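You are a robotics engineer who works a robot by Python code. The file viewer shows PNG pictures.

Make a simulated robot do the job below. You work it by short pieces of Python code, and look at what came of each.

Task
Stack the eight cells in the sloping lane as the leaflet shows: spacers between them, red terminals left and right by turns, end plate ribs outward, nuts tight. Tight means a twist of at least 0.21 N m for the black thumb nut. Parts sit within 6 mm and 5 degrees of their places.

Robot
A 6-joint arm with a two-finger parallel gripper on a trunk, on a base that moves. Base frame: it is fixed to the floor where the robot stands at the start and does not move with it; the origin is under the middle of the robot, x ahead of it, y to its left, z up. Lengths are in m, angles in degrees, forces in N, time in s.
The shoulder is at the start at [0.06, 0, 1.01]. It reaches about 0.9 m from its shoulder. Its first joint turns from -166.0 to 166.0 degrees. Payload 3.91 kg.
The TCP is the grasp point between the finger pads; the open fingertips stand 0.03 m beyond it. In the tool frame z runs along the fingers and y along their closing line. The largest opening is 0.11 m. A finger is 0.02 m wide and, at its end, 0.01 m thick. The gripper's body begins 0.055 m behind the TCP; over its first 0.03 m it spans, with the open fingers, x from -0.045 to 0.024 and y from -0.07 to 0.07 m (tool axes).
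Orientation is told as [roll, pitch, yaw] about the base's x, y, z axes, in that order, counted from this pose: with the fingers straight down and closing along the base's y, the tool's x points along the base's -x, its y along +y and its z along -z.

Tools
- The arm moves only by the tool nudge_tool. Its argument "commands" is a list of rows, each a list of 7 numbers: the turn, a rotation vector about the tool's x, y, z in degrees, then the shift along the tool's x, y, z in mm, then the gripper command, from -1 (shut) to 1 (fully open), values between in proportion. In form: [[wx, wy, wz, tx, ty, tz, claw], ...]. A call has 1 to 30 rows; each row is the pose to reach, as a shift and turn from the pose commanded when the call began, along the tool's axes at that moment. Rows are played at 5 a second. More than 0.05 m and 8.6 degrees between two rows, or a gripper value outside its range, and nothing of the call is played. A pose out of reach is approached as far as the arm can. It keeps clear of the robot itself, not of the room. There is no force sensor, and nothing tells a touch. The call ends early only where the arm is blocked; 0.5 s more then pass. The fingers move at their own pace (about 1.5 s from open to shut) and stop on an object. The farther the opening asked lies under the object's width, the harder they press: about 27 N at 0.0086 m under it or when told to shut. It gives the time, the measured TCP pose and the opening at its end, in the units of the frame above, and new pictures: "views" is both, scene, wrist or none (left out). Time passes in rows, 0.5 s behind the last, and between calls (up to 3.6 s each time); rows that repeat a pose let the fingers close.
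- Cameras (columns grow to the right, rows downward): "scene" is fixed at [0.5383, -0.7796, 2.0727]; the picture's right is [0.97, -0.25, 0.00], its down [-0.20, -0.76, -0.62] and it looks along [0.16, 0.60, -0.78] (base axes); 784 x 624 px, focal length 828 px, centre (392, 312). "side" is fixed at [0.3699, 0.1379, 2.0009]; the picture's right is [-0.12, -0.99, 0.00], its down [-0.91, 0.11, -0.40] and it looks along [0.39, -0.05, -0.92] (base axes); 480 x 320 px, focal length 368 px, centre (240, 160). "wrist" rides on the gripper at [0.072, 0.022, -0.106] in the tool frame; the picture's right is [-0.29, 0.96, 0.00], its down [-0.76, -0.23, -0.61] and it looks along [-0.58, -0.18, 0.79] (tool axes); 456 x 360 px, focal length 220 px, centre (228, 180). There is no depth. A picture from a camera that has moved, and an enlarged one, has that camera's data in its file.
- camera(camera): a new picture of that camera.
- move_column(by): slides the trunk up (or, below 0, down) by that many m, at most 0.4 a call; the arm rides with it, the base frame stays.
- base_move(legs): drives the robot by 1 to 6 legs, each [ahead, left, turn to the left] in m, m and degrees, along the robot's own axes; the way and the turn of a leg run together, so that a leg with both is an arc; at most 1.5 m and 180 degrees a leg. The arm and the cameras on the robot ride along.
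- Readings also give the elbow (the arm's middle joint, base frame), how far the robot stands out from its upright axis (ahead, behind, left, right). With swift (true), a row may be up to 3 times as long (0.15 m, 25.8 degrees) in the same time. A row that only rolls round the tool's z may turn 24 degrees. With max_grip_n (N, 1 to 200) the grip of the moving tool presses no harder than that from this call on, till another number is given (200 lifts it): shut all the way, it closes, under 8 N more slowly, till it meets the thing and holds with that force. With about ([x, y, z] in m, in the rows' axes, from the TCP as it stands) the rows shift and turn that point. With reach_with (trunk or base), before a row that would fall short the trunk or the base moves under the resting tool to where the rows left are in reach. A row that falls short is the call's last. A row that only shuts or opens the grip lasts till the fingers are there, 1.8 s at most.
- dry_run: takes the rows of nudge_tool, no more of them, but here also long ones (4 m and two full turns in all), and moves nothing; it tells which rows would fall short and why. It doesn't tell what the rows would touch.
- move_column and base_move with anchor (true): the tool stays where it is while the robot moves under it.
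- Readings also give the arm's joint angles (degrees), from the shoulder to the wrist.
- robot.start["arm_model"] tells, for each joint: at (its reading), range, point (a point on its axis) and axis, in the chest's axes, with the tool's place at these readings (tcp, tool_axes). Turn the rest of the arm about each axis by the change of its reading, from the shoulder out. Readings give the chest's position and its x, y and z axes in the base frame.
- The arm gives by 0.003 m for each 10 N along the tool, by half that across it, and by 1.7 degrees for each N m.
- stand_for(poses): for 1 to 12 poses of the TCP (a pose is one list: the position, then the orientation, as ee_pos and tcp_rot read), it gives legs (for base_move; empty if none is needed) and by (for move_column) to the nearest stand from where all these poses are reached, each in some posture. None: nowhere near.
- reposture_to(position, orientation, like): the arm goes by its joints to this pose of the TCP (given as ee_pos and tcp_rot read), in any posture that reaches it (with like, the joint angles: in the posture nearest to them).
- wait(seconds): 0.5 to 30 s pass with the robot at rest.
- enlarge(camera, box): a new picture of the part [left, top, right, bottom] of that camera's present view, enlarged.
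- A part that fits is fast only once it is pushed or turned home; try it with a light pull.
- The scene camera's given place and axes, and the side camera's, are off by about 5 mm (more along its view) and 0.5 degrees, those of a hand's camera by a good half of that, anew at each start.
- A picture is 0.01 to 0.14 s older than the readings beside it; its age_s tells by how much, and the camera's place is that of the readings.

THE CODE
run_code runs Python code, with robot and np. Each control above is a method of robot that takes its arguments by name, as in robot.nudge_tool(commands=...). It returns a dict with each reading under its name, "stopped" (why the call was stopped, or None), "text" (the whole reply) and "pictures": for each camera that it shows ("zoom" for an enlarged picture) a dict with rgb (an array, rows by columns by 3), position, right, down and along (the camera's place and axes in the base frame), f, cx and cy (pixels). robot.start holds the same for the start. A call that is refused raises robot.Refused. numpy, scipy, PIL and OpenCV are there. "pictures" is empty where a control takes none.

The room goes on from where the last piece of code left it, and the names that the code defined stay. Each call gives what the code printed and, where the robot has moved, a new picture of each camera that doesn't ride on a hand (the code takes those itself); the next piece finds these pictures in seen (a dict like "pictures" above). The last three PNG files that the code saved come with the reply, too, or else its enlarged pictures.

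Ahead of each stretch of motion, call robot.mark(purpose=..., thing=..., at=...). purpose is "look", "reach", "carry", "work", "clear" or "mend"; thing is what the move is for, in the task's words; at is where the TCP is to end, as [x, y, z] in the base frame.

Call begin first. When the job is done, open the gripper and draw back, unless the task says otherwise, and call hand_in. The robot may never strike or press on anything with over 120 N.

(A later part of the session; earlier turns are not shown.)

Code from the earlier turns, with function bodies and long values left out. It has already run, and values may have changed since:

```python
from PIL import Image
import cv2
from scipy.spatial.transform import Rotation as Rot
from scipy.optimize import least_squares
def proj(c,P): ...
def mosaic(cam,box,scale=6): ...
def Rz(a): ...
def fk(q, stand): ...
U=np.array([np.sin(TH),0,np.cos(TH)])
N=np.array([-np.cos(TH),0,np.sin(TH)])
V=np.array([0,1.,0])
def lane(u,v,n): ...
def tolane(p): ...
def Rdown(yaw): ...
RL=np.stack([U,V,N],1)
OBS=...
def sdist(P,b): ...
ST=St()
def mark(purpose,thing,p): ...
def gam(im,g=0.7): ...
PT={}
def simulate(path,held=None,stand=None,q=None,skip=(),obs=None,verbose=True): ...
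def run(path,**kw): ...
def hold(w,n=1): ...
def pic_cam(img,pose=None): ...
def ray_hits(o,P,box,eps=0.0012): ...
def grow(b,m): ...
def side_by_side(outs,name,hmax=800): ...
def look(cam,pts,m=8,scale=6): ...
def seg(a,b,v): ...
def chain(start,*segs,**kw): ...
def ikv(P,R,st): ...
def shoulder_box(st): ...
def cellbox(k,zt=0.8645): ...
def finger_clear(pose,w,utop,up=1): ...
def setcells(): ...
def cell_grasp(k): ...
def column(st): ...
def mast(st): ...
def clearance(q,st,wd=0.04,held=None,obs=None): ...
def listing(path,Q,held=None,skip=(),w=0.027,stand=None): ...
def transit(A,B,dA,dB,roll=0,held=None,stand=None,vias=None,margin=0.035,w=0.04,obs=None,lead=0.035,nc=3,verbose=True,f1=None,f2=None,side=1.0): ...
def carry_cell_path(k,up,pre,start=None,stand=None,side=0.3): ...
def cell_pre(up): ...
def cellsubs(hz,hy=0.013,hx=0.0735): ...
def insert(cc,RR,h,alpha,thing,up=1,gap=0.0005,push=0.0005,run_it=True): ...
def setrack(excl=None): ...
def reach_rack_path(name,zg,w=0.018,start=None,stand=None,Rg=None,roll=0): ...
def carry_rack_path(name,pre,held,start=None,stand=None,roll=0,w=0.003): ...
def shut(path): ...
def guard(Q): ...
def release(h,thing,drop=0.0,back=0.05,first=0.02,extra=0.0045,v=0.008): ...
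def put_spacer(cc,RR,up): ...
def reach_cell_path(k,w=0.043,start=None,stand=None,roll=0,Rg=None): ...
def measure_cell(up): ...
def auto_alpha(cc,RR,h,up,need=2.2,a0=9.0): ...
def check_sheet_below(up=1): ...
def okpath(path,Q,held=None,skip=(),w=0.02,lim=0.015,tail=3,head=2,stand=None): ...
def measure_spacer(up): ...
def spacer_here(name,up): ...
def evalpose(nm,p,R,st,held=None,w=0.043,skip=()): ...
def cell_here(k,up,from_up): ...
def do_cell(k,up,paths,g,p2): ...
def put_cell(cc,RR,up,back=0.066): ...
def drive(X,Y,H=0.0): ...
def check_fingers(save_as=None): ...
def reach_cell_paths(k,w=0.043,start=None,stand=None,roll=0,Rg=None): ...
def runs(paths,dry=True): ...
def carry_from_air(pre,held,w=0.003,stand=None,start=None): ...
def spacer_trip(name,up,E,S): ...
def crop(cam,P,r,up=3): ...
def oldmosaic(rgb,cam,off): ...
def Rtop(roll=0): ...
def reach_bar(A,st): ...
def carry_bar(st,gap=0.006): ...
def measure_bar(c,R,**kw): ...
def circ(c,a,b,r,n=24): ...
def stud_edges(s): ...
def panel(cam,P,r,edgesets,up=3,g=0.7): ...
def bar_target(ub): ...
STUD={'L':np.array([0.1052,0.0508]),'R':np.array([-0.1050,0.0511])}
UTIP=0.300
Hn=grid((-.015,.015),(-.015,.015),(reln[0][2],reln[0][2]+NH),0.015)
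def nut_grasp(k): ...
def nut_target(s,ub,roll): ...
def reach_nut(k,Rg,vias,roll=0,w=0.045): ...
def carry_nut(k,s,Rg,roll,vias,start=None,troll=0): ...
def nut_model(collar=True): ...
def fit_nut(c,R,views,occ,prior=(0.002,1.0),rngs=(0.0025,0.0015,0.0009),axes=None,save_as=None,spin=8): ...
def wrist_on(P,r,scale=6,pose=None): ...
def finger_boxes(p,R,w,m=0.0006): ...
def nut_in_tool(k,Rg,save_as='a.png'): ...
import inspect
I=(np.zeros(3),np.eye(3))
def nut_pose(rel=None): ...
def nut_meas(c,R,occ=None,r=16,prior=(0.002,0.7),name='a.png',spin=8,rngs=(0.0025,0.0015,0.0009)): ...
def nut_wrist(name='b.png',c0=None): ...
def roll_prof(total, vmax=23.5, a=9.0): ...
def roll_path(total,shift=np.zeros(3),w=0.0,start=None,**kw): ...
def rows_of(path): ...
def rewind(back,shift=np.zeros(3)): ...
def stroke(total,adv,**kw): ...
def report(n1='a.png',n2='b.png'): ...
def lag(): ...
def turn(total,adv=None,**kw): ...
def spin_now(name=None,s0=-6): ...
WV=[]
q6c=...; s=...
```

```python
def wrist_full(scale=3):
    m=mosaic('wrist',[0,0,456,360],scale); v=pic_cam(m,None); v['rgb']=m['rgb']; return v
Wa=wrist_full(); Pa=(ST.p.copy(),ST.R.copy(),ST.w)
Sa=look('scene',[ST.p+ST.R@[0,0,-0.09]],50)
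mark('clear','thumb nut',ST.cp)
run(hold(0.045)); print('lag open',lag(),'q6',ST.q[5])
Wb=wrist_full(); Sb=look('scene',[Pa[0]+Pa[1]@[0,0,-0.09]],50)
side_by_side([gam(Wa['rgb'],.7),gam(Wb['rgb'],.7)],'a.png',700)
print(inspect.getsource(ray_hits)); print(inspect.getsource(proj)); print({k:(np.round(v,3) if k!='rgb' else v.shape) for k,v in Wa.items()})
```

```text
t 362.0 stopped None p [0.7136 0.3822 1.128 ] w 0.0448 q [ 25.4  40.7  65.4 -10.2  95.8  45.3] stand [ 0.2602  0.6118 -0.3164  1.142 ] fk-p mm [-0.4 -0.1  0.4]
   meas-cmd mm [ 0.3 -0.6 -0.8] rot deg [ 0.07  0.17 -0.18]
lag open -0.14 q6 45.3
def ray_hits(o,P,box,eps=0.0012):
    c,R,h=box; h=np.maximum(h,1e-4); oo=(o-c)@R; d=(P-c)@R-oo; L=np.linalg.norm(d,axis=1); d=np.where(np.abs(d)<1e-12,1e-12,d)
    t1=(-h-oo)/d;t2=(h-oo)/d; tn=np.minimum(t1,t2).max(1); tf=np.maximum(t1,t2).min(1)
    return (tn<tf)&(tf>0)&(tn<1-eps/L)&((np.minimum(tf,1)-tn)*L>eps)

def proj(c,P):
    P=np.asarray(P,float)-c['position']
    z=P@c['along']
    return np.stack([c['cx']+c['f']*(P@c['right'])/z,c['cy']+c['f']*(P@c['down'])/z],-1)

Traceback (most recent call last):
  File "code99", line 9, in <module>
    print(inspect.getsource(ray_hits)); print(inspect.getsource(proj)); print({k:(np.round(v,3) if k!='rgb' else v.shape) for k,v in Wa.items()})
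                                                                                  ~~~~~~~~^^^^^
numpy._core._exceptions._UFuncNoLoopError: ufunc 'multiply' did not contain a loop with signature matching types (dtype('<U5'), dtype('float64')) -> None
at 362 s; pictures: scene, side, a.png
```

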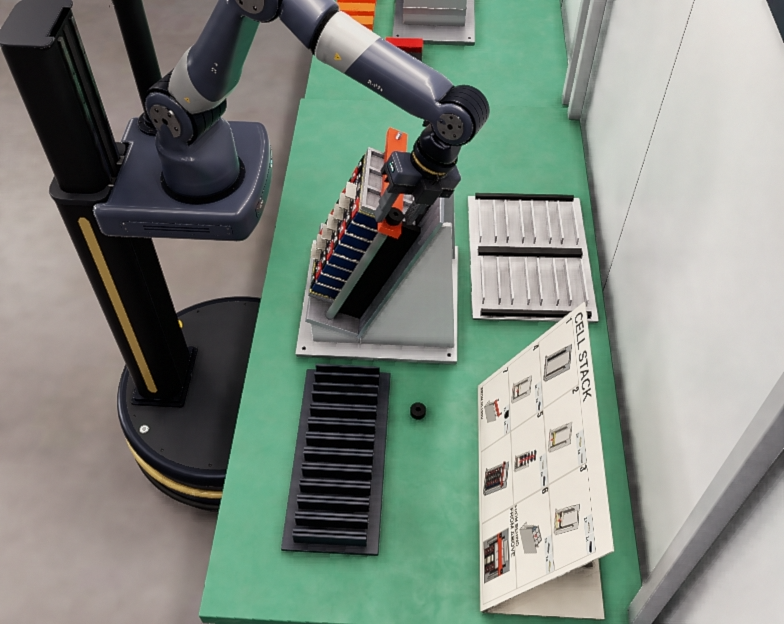

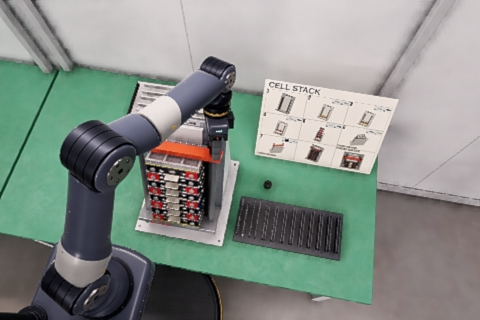

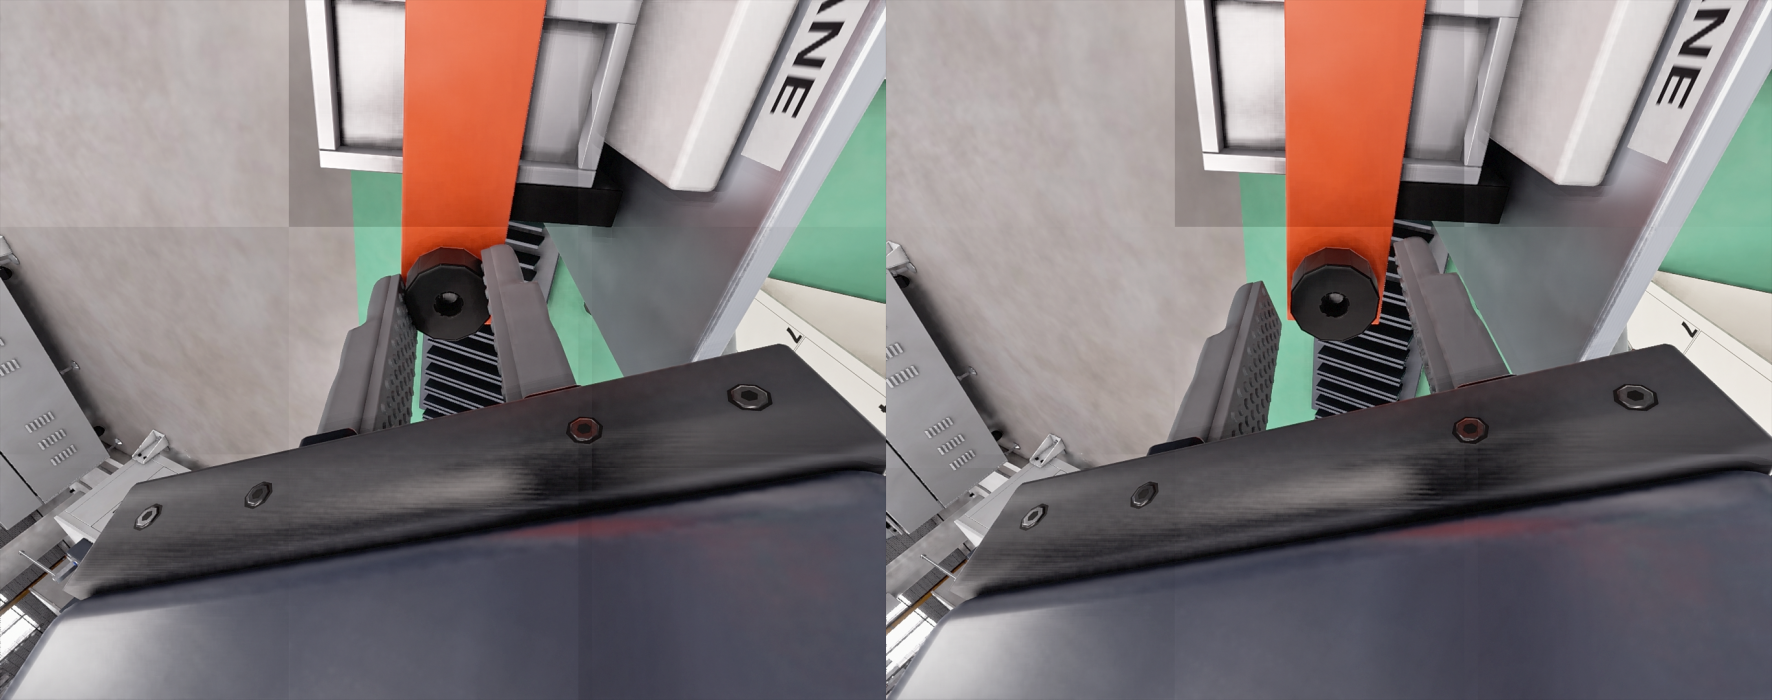

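```python
def depth_of(v,uv):
    d=v['along']+np.outer((uv[:,0]-v['cx'])/v['f'],v['right'])+np.outer((uv[:,1]-v['cy'])/v['f'],v['down']); o=v['position']; t=np.full(len(d),4.0)
    with np.errstate(all='ignore'):
        tf=(0-o[2])/d[:,2]; t=np.where(tf>0,np.minimum(t,tf),t)
    for k,(c,R,h) in OBS.items():
        oo=(o-c)@R; dd=d@R; dd=np.where(np.abs(dd)<1e-9,1e-9,dd); t1=(-h-oo)/dd;t2=(h-oo)/dd; tn=np.minimum(t1,t2).max(1); tf=np.maximum(t1,t2).min(1)
        t=np.where((tn<tf)&(tn>0),np.minimum(t,tn),t)
    return o+d*t[:,None],t
def springback(Wa,Wb,Pa,name='a.png'):
    ga,gb=[cv2.cvtColor(w['rgb'],cv2.COLOR_RGB2GRAY) for w in(Wa,Wb)]; H_,W_=ga.shape
    hp=lambda g:np.clip(128+90*(np.log(cv2.GaussianBlur(g.astype(np.float32),(0,0),1)+8)-np.log(cv2.GaussianBlur(g.astype(np.float32),(0,0),9)+8)),0,255).astype(np.uint8)
    ga,gb=hp(ga),hp(gb)
    m=np.full(ga.shape,255,np.uint8); s=W_/886
    cv2.fillPoly(m,[(np.array([[0,650],[120,465],[285,425],[310,260],[500,215],[590,240],[660,350],[790,325],[886,420],[886,700],[0,700]])*s).astype(np.int32)],0)
    p=cv2.goodFeaturesToTrack(ga,500,0.03,9,mask=m,blockSize=7)
    q,st,_=cv2.calcOpticalFlowPyrLK(ga,gb,p,None,winSize=(25,25),maxLevel=3); pb,st2,_=cv2.calcOpticalFlowPyrLK(gb,ga,q,None,winSize=(25,25),maxLevel=3)
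    ok=(st[:,0]==1)&(np.linalg.norm(pb-p,axis=2)[:,0]<0.4); p=p[ok,0]+.5; q=q[ok,0]+.5
    P,t=depth_of(Wa,p); p0,R0=Pa[:2]
    def res(x):
        Pl=(P-p0)@R0; Pn=p0+((Pl-x[:3])@Rot.from_rotvec(x[3:]).as_matrix())@R0.T; return (proj(Wa,Pn)-q).ravel()
    sol=least_squares(res,np.zeros(6),loss='cauchy',f_scale=0.5,x_scale=1e-3)
    print('n',len(p),'median px',round(float(np.median(np.abs(sol.fun))),2),'shift mm',np.round(sol.x[:3]*1000,2),'turn deg',np.round(np.degrees(sol.x[3:]),3),'=> twist N m',round(np.degrees(sol.x[5])/1.7,2))
    if name:
        im=Wa['rgb'].copy()
        for a,b,r in zip(p,q,np.linalg.norm(sol.fun.reshape(-1,2),axis=1)): cv2.line(im,tuple(a.astype(int)),tuple((a+4*(b-a)).astype(int)),(0,0,255) if r<1 else (255,0,255),2)
        Image.fromarray(im).save(name)
    return np.degrees(sol.x[5])
springback(Wa,Wb,Pa)
```

```text
n 118 median px 0.17 shift mm [-0.31 -0.02  0.83] turn deg [0.127 0.032 1.278] => twist N m 0.75
at 362 s; pictures: a.png
```

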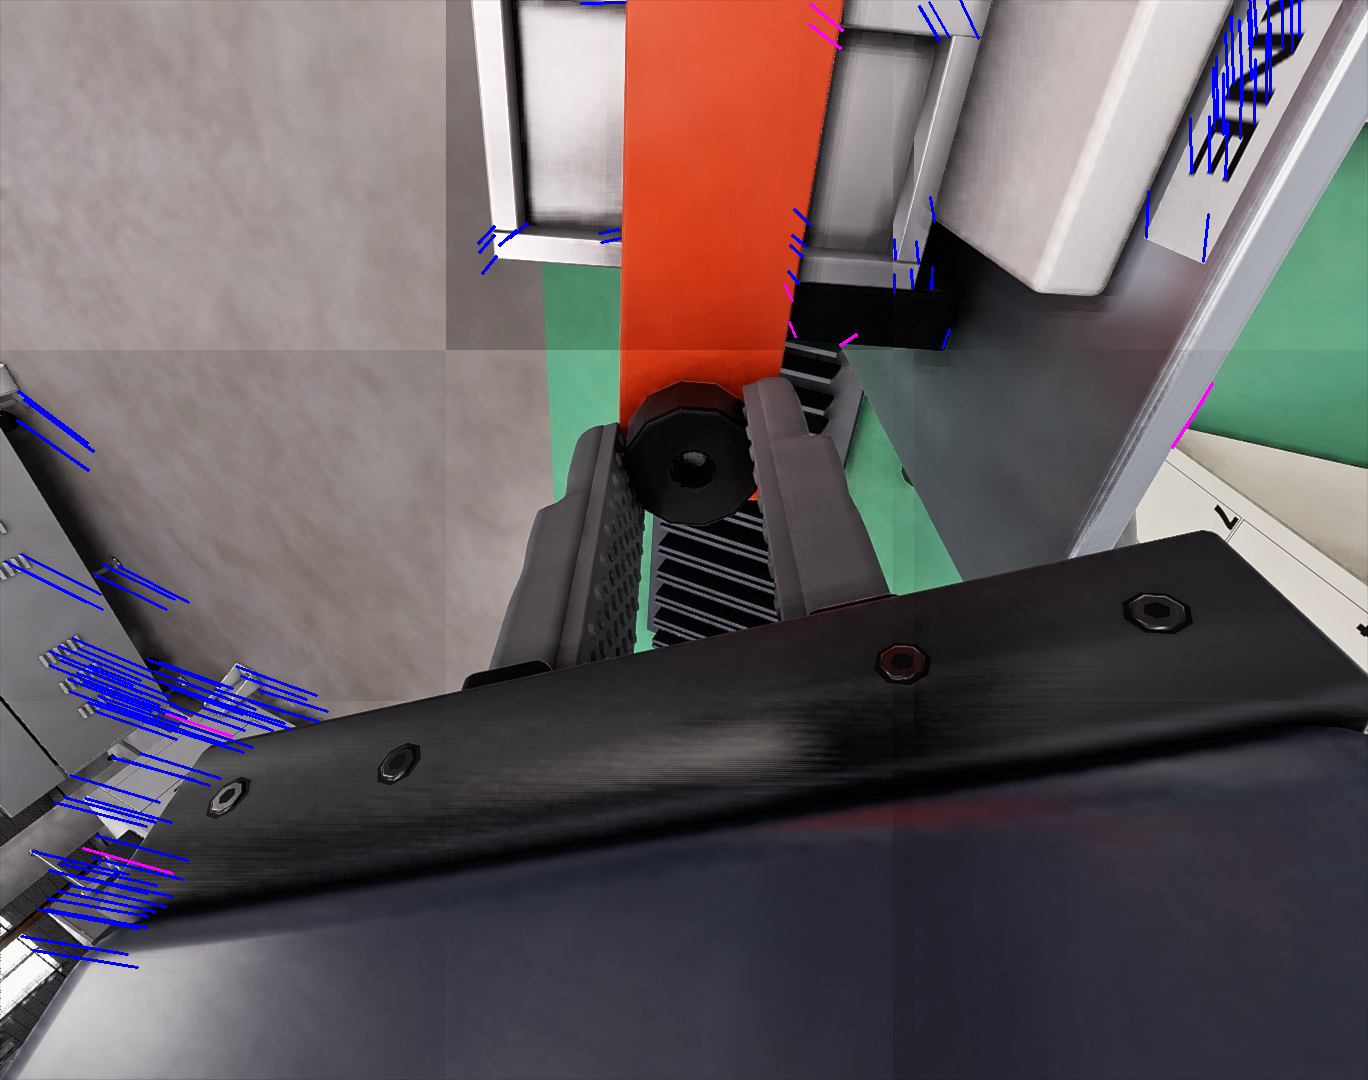

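```python
RgB=Rdown(6)
g=nut_grasp('nutB')
for yaw in(6,36,-24,66):
    print(yaw,end=' '); simulate([(g,Rdown(yaw),0.045)],q=[38,70,80,0,30,-44])
A0=(ST.cp,ST.cR,0.045); A=(ST.cp+U*0.022,ST.cR,0.045); B=(g+[0,0,0.045],RgB,0.045)
T=transit(A,B,U,(0,0,-1),vias=[[0.745,0.32,1.16],[0.75,0.26,1.08],[0.757,0.23,0.95]],w=0.045,lead=0.025)
T=[(a,min(v,0.018+0.3*np.linalg.norm(a[0]-B[0]))) for a,v in T]
p1=chain(A0,seg(A0,A,0.025),T)
Q=simulate(p1); listing(p1,Q,w=0.045)
```

```text
6 1 rows; q min [ 41.  79.  52.   0.  49. -48.] max [ 41.  79.  52.   0.  49. -48.] step [ 3.  9. 28.  0. 19.  4.] end [ 41.  79.  52.   0.  49. -48.]
  clear {'fore': (0.017, 'bar', 0), 'fing': (0.006, 'table', 0)}
36 1 rows; q min [ 41.  79.  52.   0.  49. -78.] max [ 41.  79.  52.   0.  49. -78.] step [ 3.  9. 28.  0. 19. 34.] end [ 41.  79.  52.   0.  49. -78.]
  clear {'fore': (0.017, 'bar', 0), 'fing': (0.006, 'table', 0)}
-24 1 rows; q min [ 41.  79.  52.   0.  49. -18.] max [ 41.  79.  52.   0.  49. -18.] step [ 3.  9. 28.  0. 19. 26.] end [ 41.  79.  52.   0.  49. -18.]
  clear {'fore': (0.017, 'bar', 0), 'fing': (0.006, 'table', 0)}
66 1 rows; q min [  41.   79.   52.    0.   49. -108.] max [  41.   79.   52.    0.   49. -108.] step [ 3.  9. 28.  0. 19. 64.] end [  41.   79.   52.    0.   49. -108.]
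  clear {'fore': (0.017, 'bar', 0), 'fing': (0.006, 'table', 0)}
vias [[0.656, 0.281, 1.198], [0.739, 0.259, 1.052], [0.736, 0.225, 0.96]] f [0.29 0.54 0.82 0.25 0.5  0.75] length 0.453 cost 3.5 side tilt 9
14 rows; q min [ 25.  38.  55. -13.  52. -48.] max [ 41.  73.  63.  -0. 101.  45.] step [ 4.  5.  3.  2.  6. 11.] end [ 41.  73.  55.  -0.  52. -48.]
  clear {'fore': (0.03, 'bar', 13), 'body': (0.035, 'bar', 7), 'fing': (0.019, 'studR', 0)}
[0.72  0.383 1.144] [ 25.  41.  63. -10.  98.  45.] ('fing', (0.019, 'studR'))
[0.72  0.369 1.168] [ 26.  40.  60. -11. 101.  40.] ('fing', (0.029, 'studR'))
[0.703 0.337 1.175] [ 30.  38.  61. -12.  98.  29.] ('fing', (0.034, 'studR'))
[0.69  0.308 1.17 ] [ 34.  38.  62. -13.  94.  18.] ('fing', (0.043, 'bar'))
[0.69  0.285 1.149] [ 36.  39.  63. -12.  89.   9.] ('fing', (0.051, 'bar'))
[0.704 0.269 1.112] [ 37.  43.  62. -12.  83.   2.] ('fing', (0.059, 'bar'))
[0.721 0.259 1.072] [ 37.  47.  62. -10.  78.  -4.] ('body', (0.053, 'back'))
[0.733 0.249 1.031] [ 38.  52.  61.  -9.  72. -12.] ('body', (0.035, 'bar'))
[0.738 0.238 0.992] [ 39.  55.  61.  -7.  67. -21.] ('body', (0.048, 'bar'))
[0.742 0.23  0.953] [ 40.  59.  61.  -5.  61. -30.] ('body', (0.068, 'bar'))
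[0.748 0.225 0.912] [ 41.  64.  59.  -3.  57. -38.] ('fore', (0.06, 'bar'))
[0.753 0.223 0.88 ] [ 41.  68.  57.  -1.  55. -44.] ('fore', (0.045, 'bar'))
[0.756 0.222 0.855] [ 41.  71.  56.  -0.  53. -47.] ('fore', (0.035, 'bar'))
[0.757 0.222 0.841] [ 41.  73.  55.  -0.  52. -48.] ('fore', (0.03, 'bar'))
at 362 s; pictures: none, as the robot has not moved
```

```python
f=fk(ST.q,ST.stand); Ww=f['W']; ax=f['R2'][:,2]
ims=[]
for cam in('scene','side'):
    pts=[Ww+ax*0.06,Ww-ax*0.3]; v=look(cam,pts,34 if cam=='scene' else 24,scale=3 if cam=='scene' else 5); im=np.ascontiguousarray(gam(v['rgb'],0.7))
    for t in np.arange(0,0.31,0.05):
        c=Ww-ax*t; e=np.cross(ax,c-v['position']); e/=np.linalg.norm(e)
        for s in(1,-1):
            a=proj(v,c+s*e*0.045); cv2.circle(im,tuple(np.round(a).astype(int)),3,(255,0,255),-1)
    ims.append(im)
side_by_side(ims,'a.png',600)
qg=simulate([(g,RgB,0.045)],q=[38,70,80,0,30,-44],verbose=False)[0]; f=fk(qg,ST.stand)
for t in np.arange(0,0.25,0.025): print(round(t,3),np.round(f['W']-f['R2'][:,2]*t,3),np.round(sdist((f['W']-f['R2'][:,2]*t)[None],OBS['bar']),3))
print(OBS['bar'])
```

```text
0.0 [0.757 0.222 1.001] [0.166]
0.025 [0.743 0.235 1.017] [0.145]
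0.05 [0.729 0.247 1.034] [0.124]
0.075 [0.715 0.26  1.05 ] [0.106]
0.1 [0.701 0.272 1.066] [0.091]
0.125 [0.687 0.285 1.083] [0.078]
0.15 [0.673 0.298 1.099] [0.065]
0.175 [0.658 0.31  1.115] [0.059]
0.2 [0.644 0.323 1.132] [0.062]
0.225 [0.63  0.335 1.148] [0.074]
(array([0.697 , 0.4876, 1.0909]), array([[ 0.4091,  0.    , -0.9125],
       [ 0.    ,  1.    ,  0.    ],
       [ 0.9125,  0.    ,  0.4091]]), array([0.0075, 0.125 , 0.018 ]))
at 362 s; pictures: a.png
```

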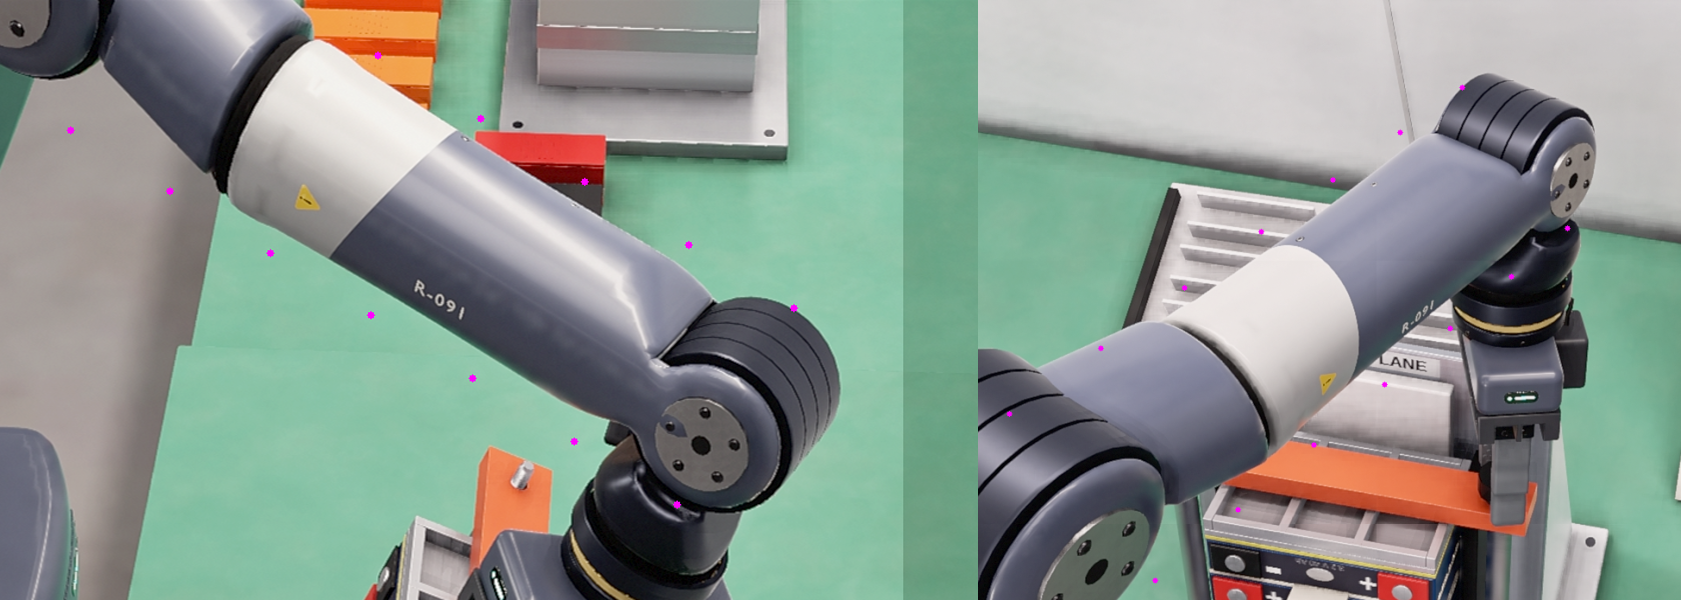

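```python
OBS['nutR']=(lane(0.297,*STUD['R']),RL,np.array([0.0095,0.015,0.015]))
Q=simulate(p1); guard(Q)
mark('reach','thumb nut',g)
runs([p1])
cc,RR=nut_in_tool('nutB',RgB)
cB,RB_,_=nut_meas(PT['nutB'],RgB,name='b.png',prior=(0.002,0.3))
print('nutB',cB,PT['nutB'],'spin',np.degrees(Rot.from_matrix(RgB.T@RB_).as_rotvec()))
```

```text
14 rows; q min [ 25.  38.  55. -13.  52. -48.] max [ 41.  73.  63.  -0. 101.  45.] step [ 4.  5.  3.  2.  6. 11.] end [ 41.  73.  55.  -0.  52. -48.]
  clear {'fore': (0.03, 'bar', 13), 'body': (0.035, 'bar', 7), 'fing': (0.004, 'nutR', 0)}
 t 365.3 stopped None p [0.7581 0.2215 0.8403] w 0.0448 q [ 41.5  73.2  55.    0.   51.9 -47.7] stand [ 0.2611  0.611  -0.311   1.1427] fk-p mm [-1.  -0.7 -0. ]
   meas-cmd mm [ 0.8 -0.7 -0.5] rot deg [0.1  0.01 0.  ]
nut in tool [ 0.3  1.  61.5] expected [ 0.8  0.7 61. ] {'n': [77], 'med': 0.1, 'sd': array([0.18, 0.09, 0.44, 0.68, 0.68, 1.24]), 'rot': array([-1.1,  1.3,  0.2])}
nut top (u,v,n) mm [  20.21 -265.16 -131.87] bottom [   3.32 -265.17 -139.41] from [  20.85 -265.41 -131.4 ] {'n': [28, 13], 'med': 0.11, 'sd': array([0.22, 0.12, 0.13, 0.3 , 0.32, 1.7 ]), 'rot': array([0. , 0.1, 2.7])}
nutB [0.7574 0.2224 0.7786] [0.7572 0.2222 0.7793] spin [0.0238 0.0845 2.6776]
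at 365 s; pictures: scene, side, a.png, b.png
```

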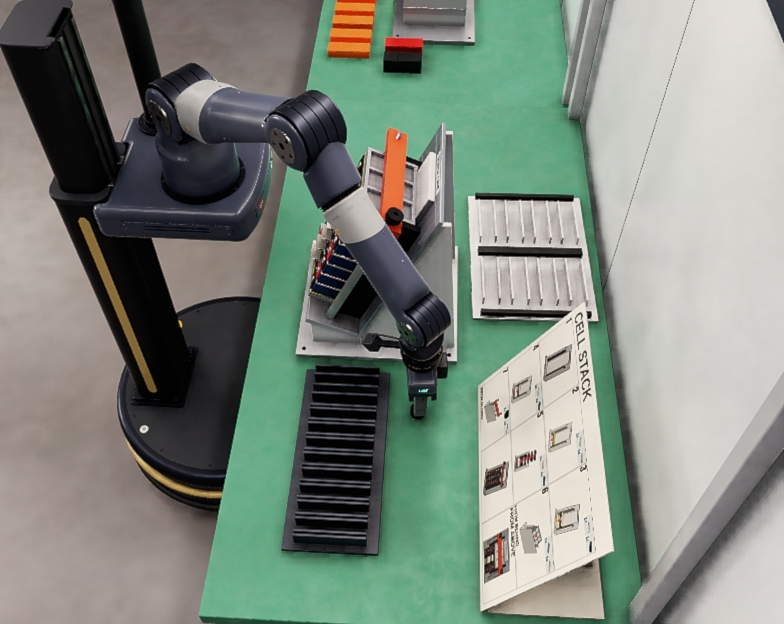

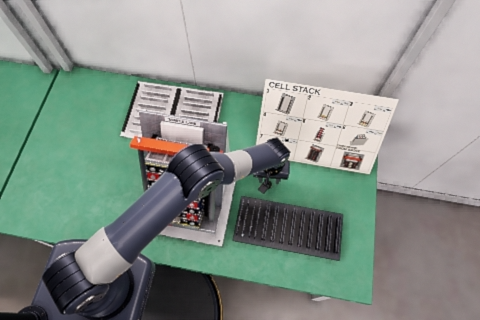

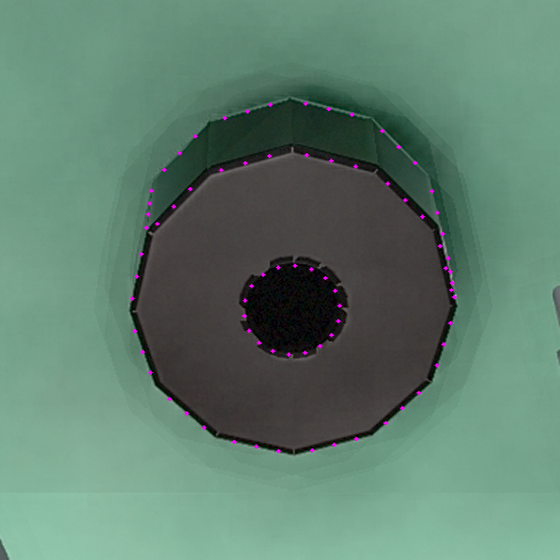

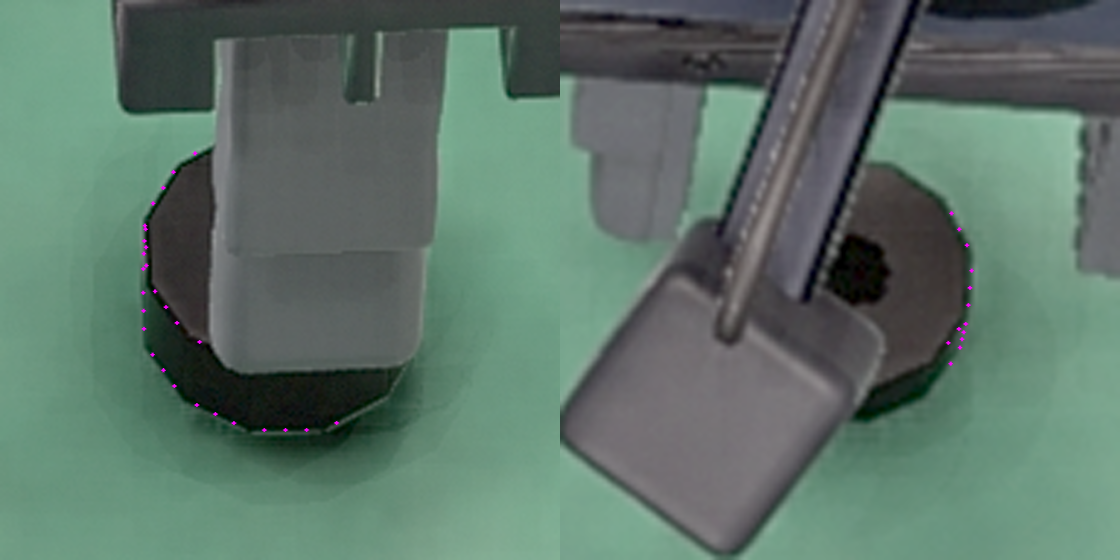

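```python
gB=g+RgB@np.array([0.0003,0.0009,0])
mark('reach','thumb nut',gB)
A=(ST.cp,ST.cR,ST.cw); B=(gB,RgB,0.04)
run(shut(chain(A,seg(A,B,0.016))))
c2,R2,_=nut_wrist('a.png')
p2=carry_nut('nutB','L',RgB,-252,[[0.73,0.24,1.0],[0.70,0.29,1.19],[0.73,0.48,1.22]],start=(ST.cp,ST.cR,0.0))
Q=simulate(p2,held=Hn); listing(p2,Q,Hn,w=0.029)
```

```text
t 367.0 stopped None p [0.7575 0.2221 0.7961] w 0.0275 q [ 41.5  78.5  52.5   0.3  49.2 -47.9] stand [ 0.2612  0.6109 -0.311   1.1427] fk-p mm [-0.6 -0.2  0.5]
   meas-cmd mm [ 0.7 -0.9  0.3] rot deg [ 0.3   0.03 -0.1 ]
nut in tool [-0.36  0.06 16.61] {'n': [53], 'med': 0.04, 'sd': array([0.22, 0.11, 0.42, 0.43, 0.5 , 1.66]), 'rot': array([0.1, 2.1, 1.8])}
vias [[0.776, 0.203, 0.985], [0.73, 0.307, 1.194], [0.733, 0.435, 1.19]] f [0.23 0.49 0.73 0.25 0.5  0.75] length 0.668 cost 9.7 side tilt 23
23 rows; q min [   2.   33.   48.   -1.   50. -164.] max [ 42.  76.  75.   2. 103. -48.] step [4. 4. 2. 1. 6. 9.] end [   2.   33.   75.   -1.   96. -164.]
  clear {'fore': (0.02, 'bar', 0), 'body': (0.049, 'leaflet', 4), 'fing': (0.009, 'studL', 22), 'held': (0.004, 'studL', 22)}
[0.757 0.223 0.812] [ 41.  76.  54.   0.  50. -48.] ('held', (0.017, 'table'))
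[0.759 0.221 0.848] [ 42.  73.  55.   1.  54. -52.] ('fore', (0.034, 'bar'))
[0.762 0.219 0.888] [ 42.  69.  53.   1.  60. -61.] ('fore', (0.05, 'nutR'))
[0.763 0.219 0.923] [ 42.  67.  52.   2.  66. -69.] ('body', (0.05, 'leaflet'))
[0.764 0.222 0.959] [ 42.  64.  50.   2.  71. -77.] ('body', (0.049, 'leaflet'))
[0.763 0.227 0.995] [ 41.  62.  49.   2.  77. -84.] ('body', (0.049, 'leaflet'))
[0.76  0.237 1.032] [ 41.  58.  48.   2.  82. -92.] ('body', (0.068, 'leaflet'))
[0.755 0.251 1.07 ] [ 40.  55.  48.   2.  87. -99.] ('body', (0.077, 'back'))
[0.749 0.269 1.105] [  39.   51.   49.    2.   92. -105.] ('held', (0.072, 'back'))
[0.743 0.29  1.137] [  38.   48.   50.    1.   96. -112.] ('held', (0.053, 'bar'))
[0.737 0.313 1.161] [  36.   45.   51.    1.   99. -118.] ('held', (0.038, 'nutR'))
[0.734 0.339 1.177] [  33.   42.   53.    1.  101. -124.] ('held', (0.035, 'nutR'))
[0.733 0.365 1.186] [  31.   40.   55.    0.  103. -129.] ('held', (0.039, 'nutR'))
[0.733 0.392 1.19 ] [  28.   38.   58.   -0.  103. -134.] ('held', (0.04, 'nutR'))
[0.733 0.421 1.19 ] [  24.   37.   60.   -0.  103. -139.] ('held', (0.042, 'nutR'))
[0.734 0.45  1.189] [  21.   36.   62.   -0.  103. -144.] ('fing', (0.045, 'back'))
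[0.735 0.479 1.188] [  17.   35.   64.   -1.  103. -148.] ('held', (0.044, 'white'))
[0.735 0.509 1.186] [  13.   34.   66.   -1.  103. -152.] ('held', (0.043, 'white'))
[0.735 0.539 1.182] [   9.   34.   67.   -1.  102. -157.] ('held', (0.04, 'white'))
[0.734 0.569 1.176] [   5.   33.   69.   -1.  102. -161.] ('held', (0.038, 'studL'))
[0.73  0.59  1.165] [   2.   33.   71.   -1.  100. -164.] ('held', (0.026, 'studL'))
[0.725 0.593 1.153] [   2.   33.   73.   -1.   98. -164.] ('held', (0.013, 'studL'))
[0.721 0.593 1.145] [   2.   33.   75.   -1.   96. -164.] ('held', (0.004, 'studL'))
at 367 s; pictures: scene, side, a.png
```

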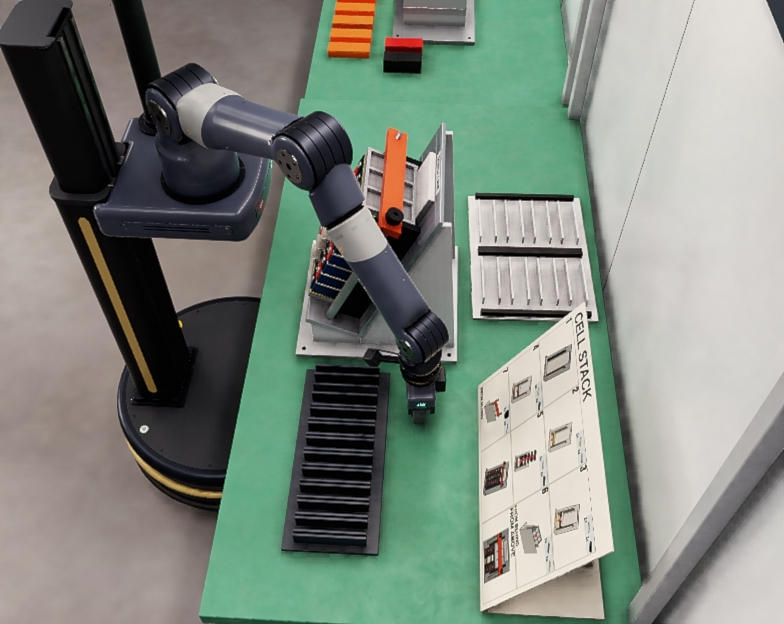

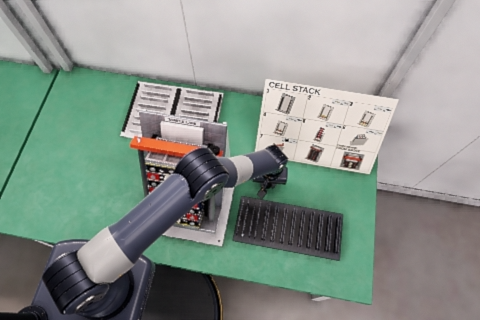

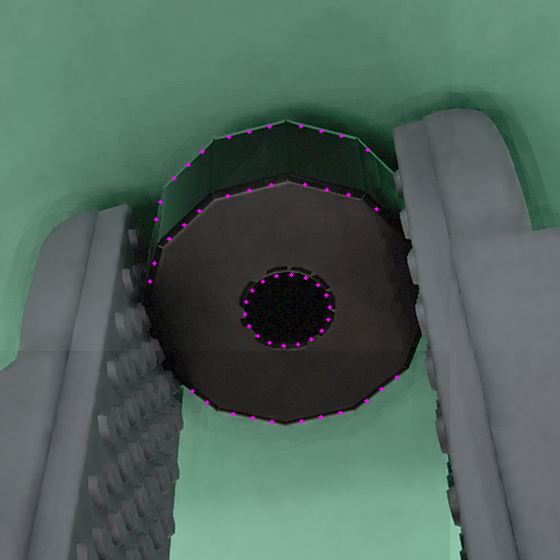

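```python
guard(Q)
mark('carry','thumb nut',p2[-1][0])
runs([p2])
c,R=nut_pose(); cc,RR,views=nut_meas(c,R,spin=2)
print('target',np.array(tolane(nut_target('L',UTIP+0.005,-252)[0]))*1000)
c2,R2,_=nut_wrist('b.png')
ims=[panel(cam,c+R[:,2]*0.016,22 if cam=='scene' else 14,[(stud_edges('L'),(0,255,255))],up=2) for cam in('scene','side')]
side_by_side(ims,'c.png',600)
```

```text
t 372.1 stopped None p [0.7216 0.5919 1.1447] w 0.0275 q [   2.    33.2   74.4   -0.8   96.3 -164.3] stand [ 0.2598  0.6121 -0.3055  1.1426] fk-p mm [0.1 0.8 1.3]
   meas-cmd mm [ 0.1 -0.9 -0.4] rot deg [ 0.13  0.05 -0.07]
nut top (u,v,n) mm [324.79 104.88  50.3 ] bottom [306.29 104.91  50.24] from [323.15 104.37  50.53] {'n': [34, 41], 'med': 0.16, 'sd': array([0.15, 0.18, 0.11, 0.55, 0.43, 1.11]), 'rot': array([-0. ,  0.1,  0.2])}
target [323.5 105.2  50.8]
nut in tool [ 0.03  0.08 16.89] {'n': [53], 'med': 0.08, 'sd': array([0.24, 0.11, 0.47, 0.77, 0.52, 1.65]), 'rot': array([ 0.5, -0.8,  2.5])}
at 372 s; pictures: scene, side, a.png, b.png, c.png
```

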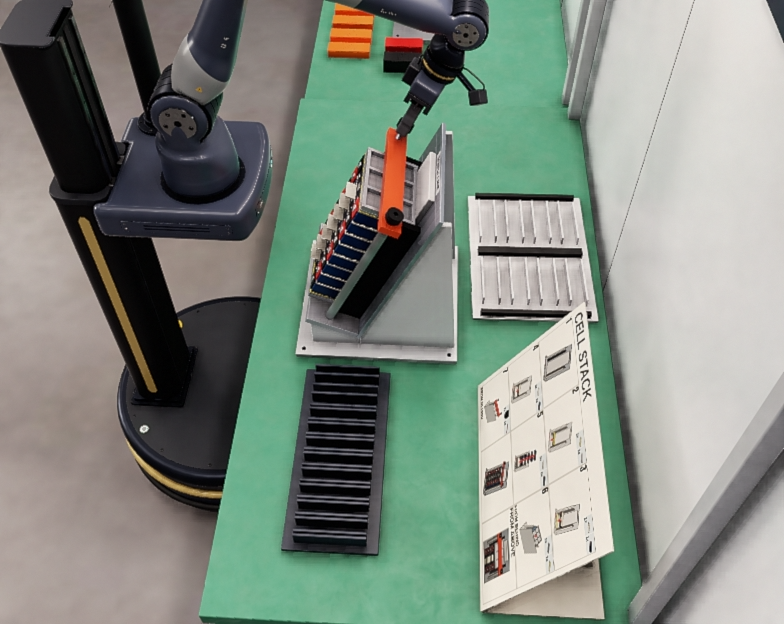

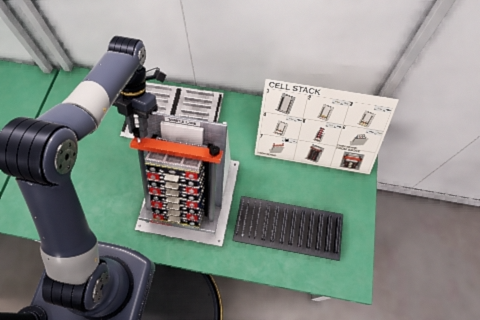

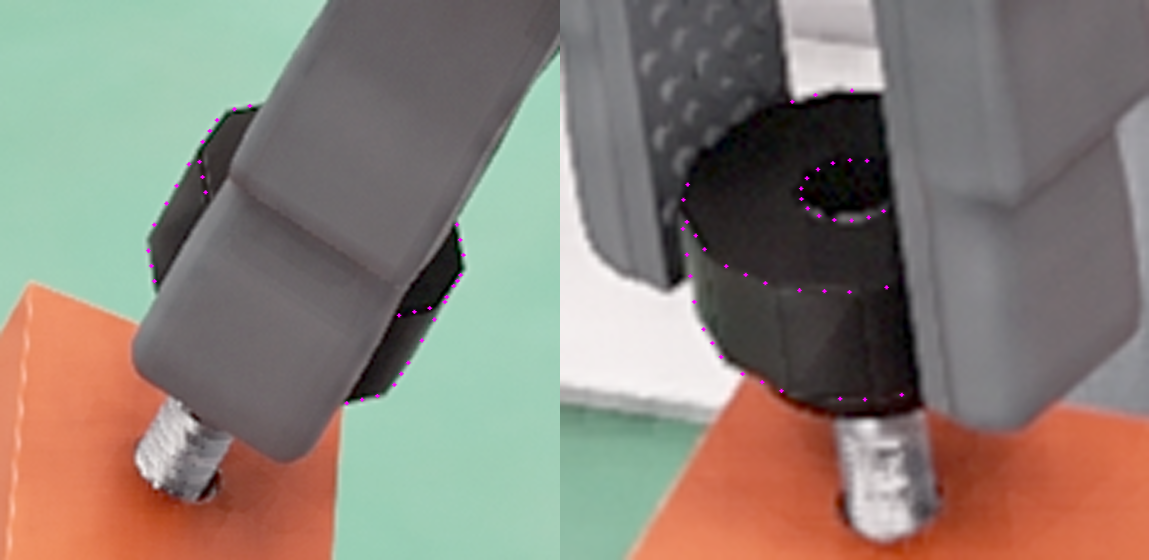

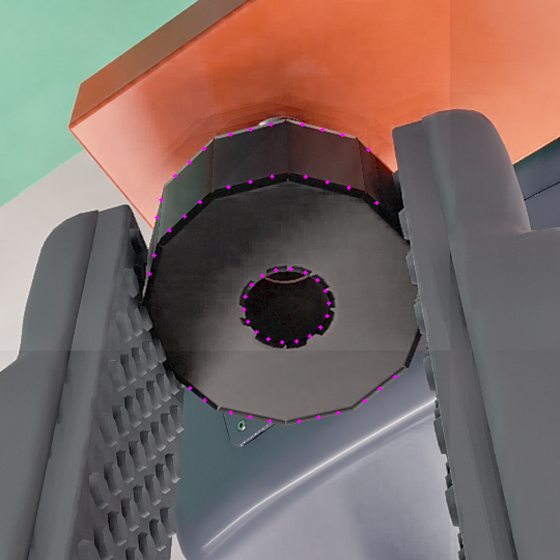

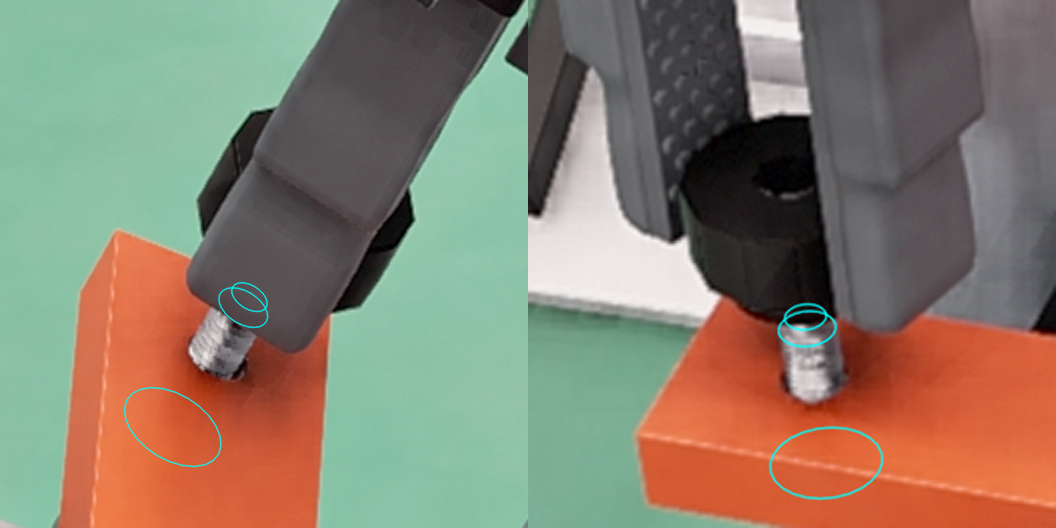

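```python
d=V*0.0003+N*0.0008
p0=ST.cp.copy()
pth=[(p0+d*k-U*x/1000,ST.cR,0.0) for k,x in[(1,2),(1,4.5),(1,7),(1,9.3),(1,11.2),(1,12.4),(1,13)]]
mark('carry','thumb nut',pth[-1][0])
run(pth); print('lag',lag())
report()
```

```text
t 373.9 stopped None p [0.7154 0.5928 1.1332] w 0.0268 q [   2.    33.1   76.8   -0.9   94.2 -164.2] stand [ 0.2599  0.6119 -0.311   1.1425] fk-p mm [-0.3 -0.4  0.9]
   meas-cmd mm [ 0.  -0.3 -0.4] rot deg [-0.04  0.11  0.  ]
lag -0.01
nut top (u,v,n) mm [312.14 104.91  51.26] bottom [293.64 104.89  51.19] from [310.14 105.18  51.46] {'n': [33, 38], 'med': 0.17, 'sd': array([0.16, 0.2 , 0.11, 0.54, 0.44, 1.57]), 'rot': array([0. , 0.1, 4. ])}
nut in tool [ 0.19  0.1  17.04] {'n': [52], 'med': 0.08, 'sd': array([0.26, 0.11, 0.48, 0.44, 0.38, 1.84]), 'rot': array([ 0.1, -0. ,  4.4])}
cmd nut top [310.5 105.5  51.6] w 0.0268
at 374 s; pictures: scene, side, a.png, b.png
```

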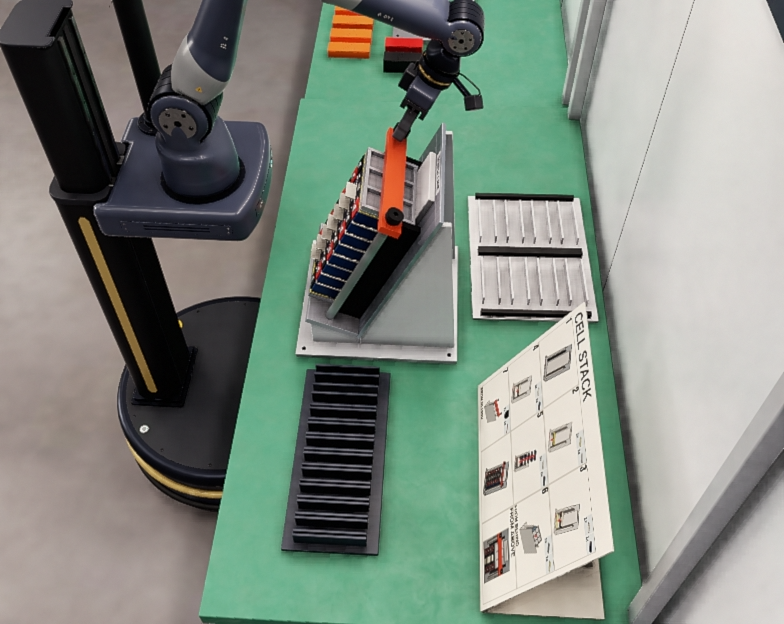

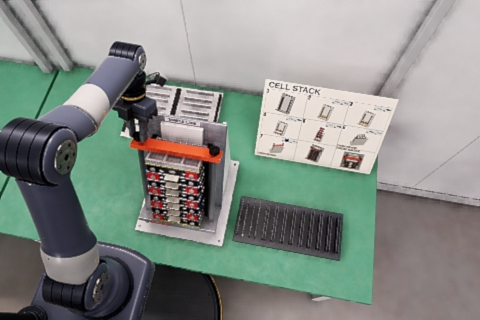

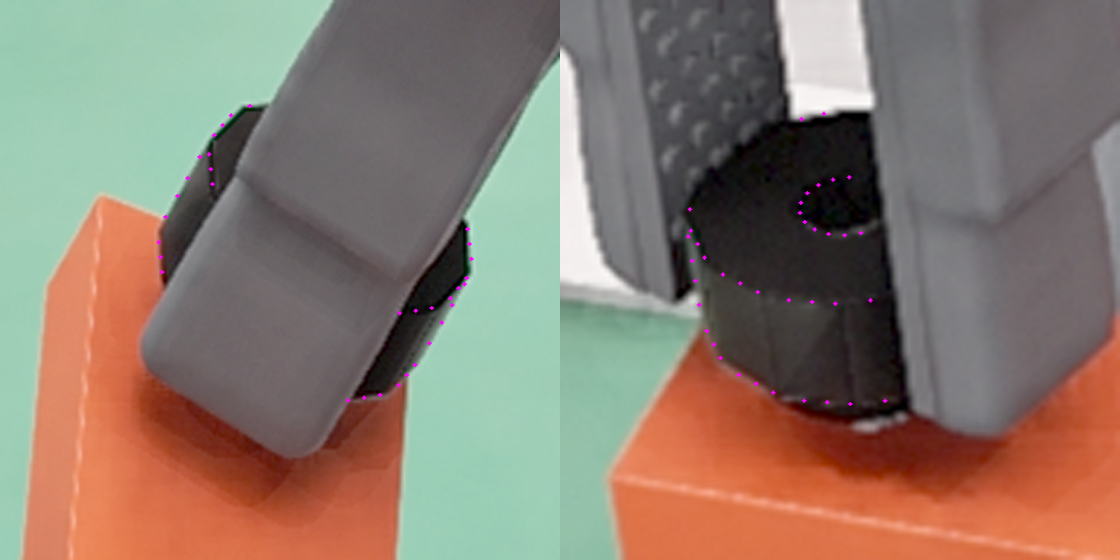

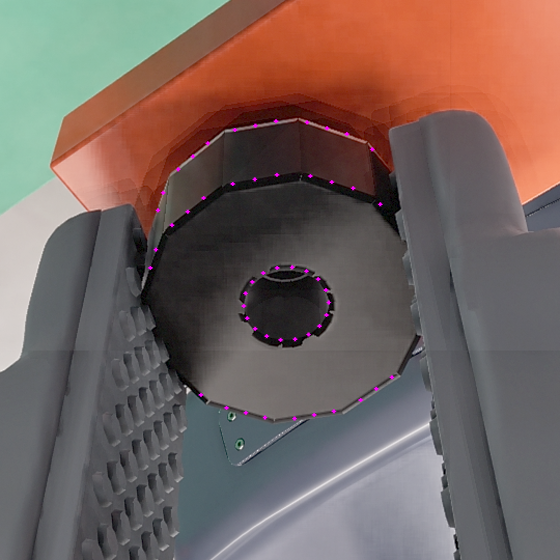

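```python
an=roll_prof(329); p0,R0=ST.cp.copy(),ST.cR.copy()
pth=[(p0-U*(0.0014*min(1,(i+1)/2)+0.001*a/329),R0@Rz(np.radians(a)),0.0) for i,a in enumerate(an)]
t=robot.dry_run(commands=rows_of(pth))['text']; assert 'every row is in reach' in t,t
mark('work','thumb nut',pth[-1][0])
run(pth); print('lag',lag())
report()
```

```text
t 377.4 stopped None p [0.7168 0.5934 1.133 ] w 0.027 q [  2.   33.2  76.9  -0.9  94.  164.9] stand [ 0.2597  0.6119 -0.311   1.1426] fk-p mm [-1.9 -1.  -0.1]
   meas-cmd mm [2.4 0.3 1.6] rot deg [ 0.03  0.22 -0.21]
lag -0.18
nut top (u,v,n) mm [310.02 104.68  51.  ] bottom [291.52 104.71  50.99] from [310.52 105.88  50.16] {'n': [30, 52], 'med': 0.18, 'sd': array([0.16, 0.16, 0.13, 0.47, 0.36, 2.04]), 'rot': array([-0. ,  0. ,  4.5])}
nut in tool [ 0.53  0.04 16.37] {'n': [52], 'med': 0.08, 'sd': array([0.23, 0.11, 0.44, 0.44, 0.61, 1.86]), 'rot': array([ 0. , -1. ,  6.1])}
cmd nut top [308.1 105.5  51.6] w 0.027
at 377 s; pictures: scene, side, a.png, b.png
```

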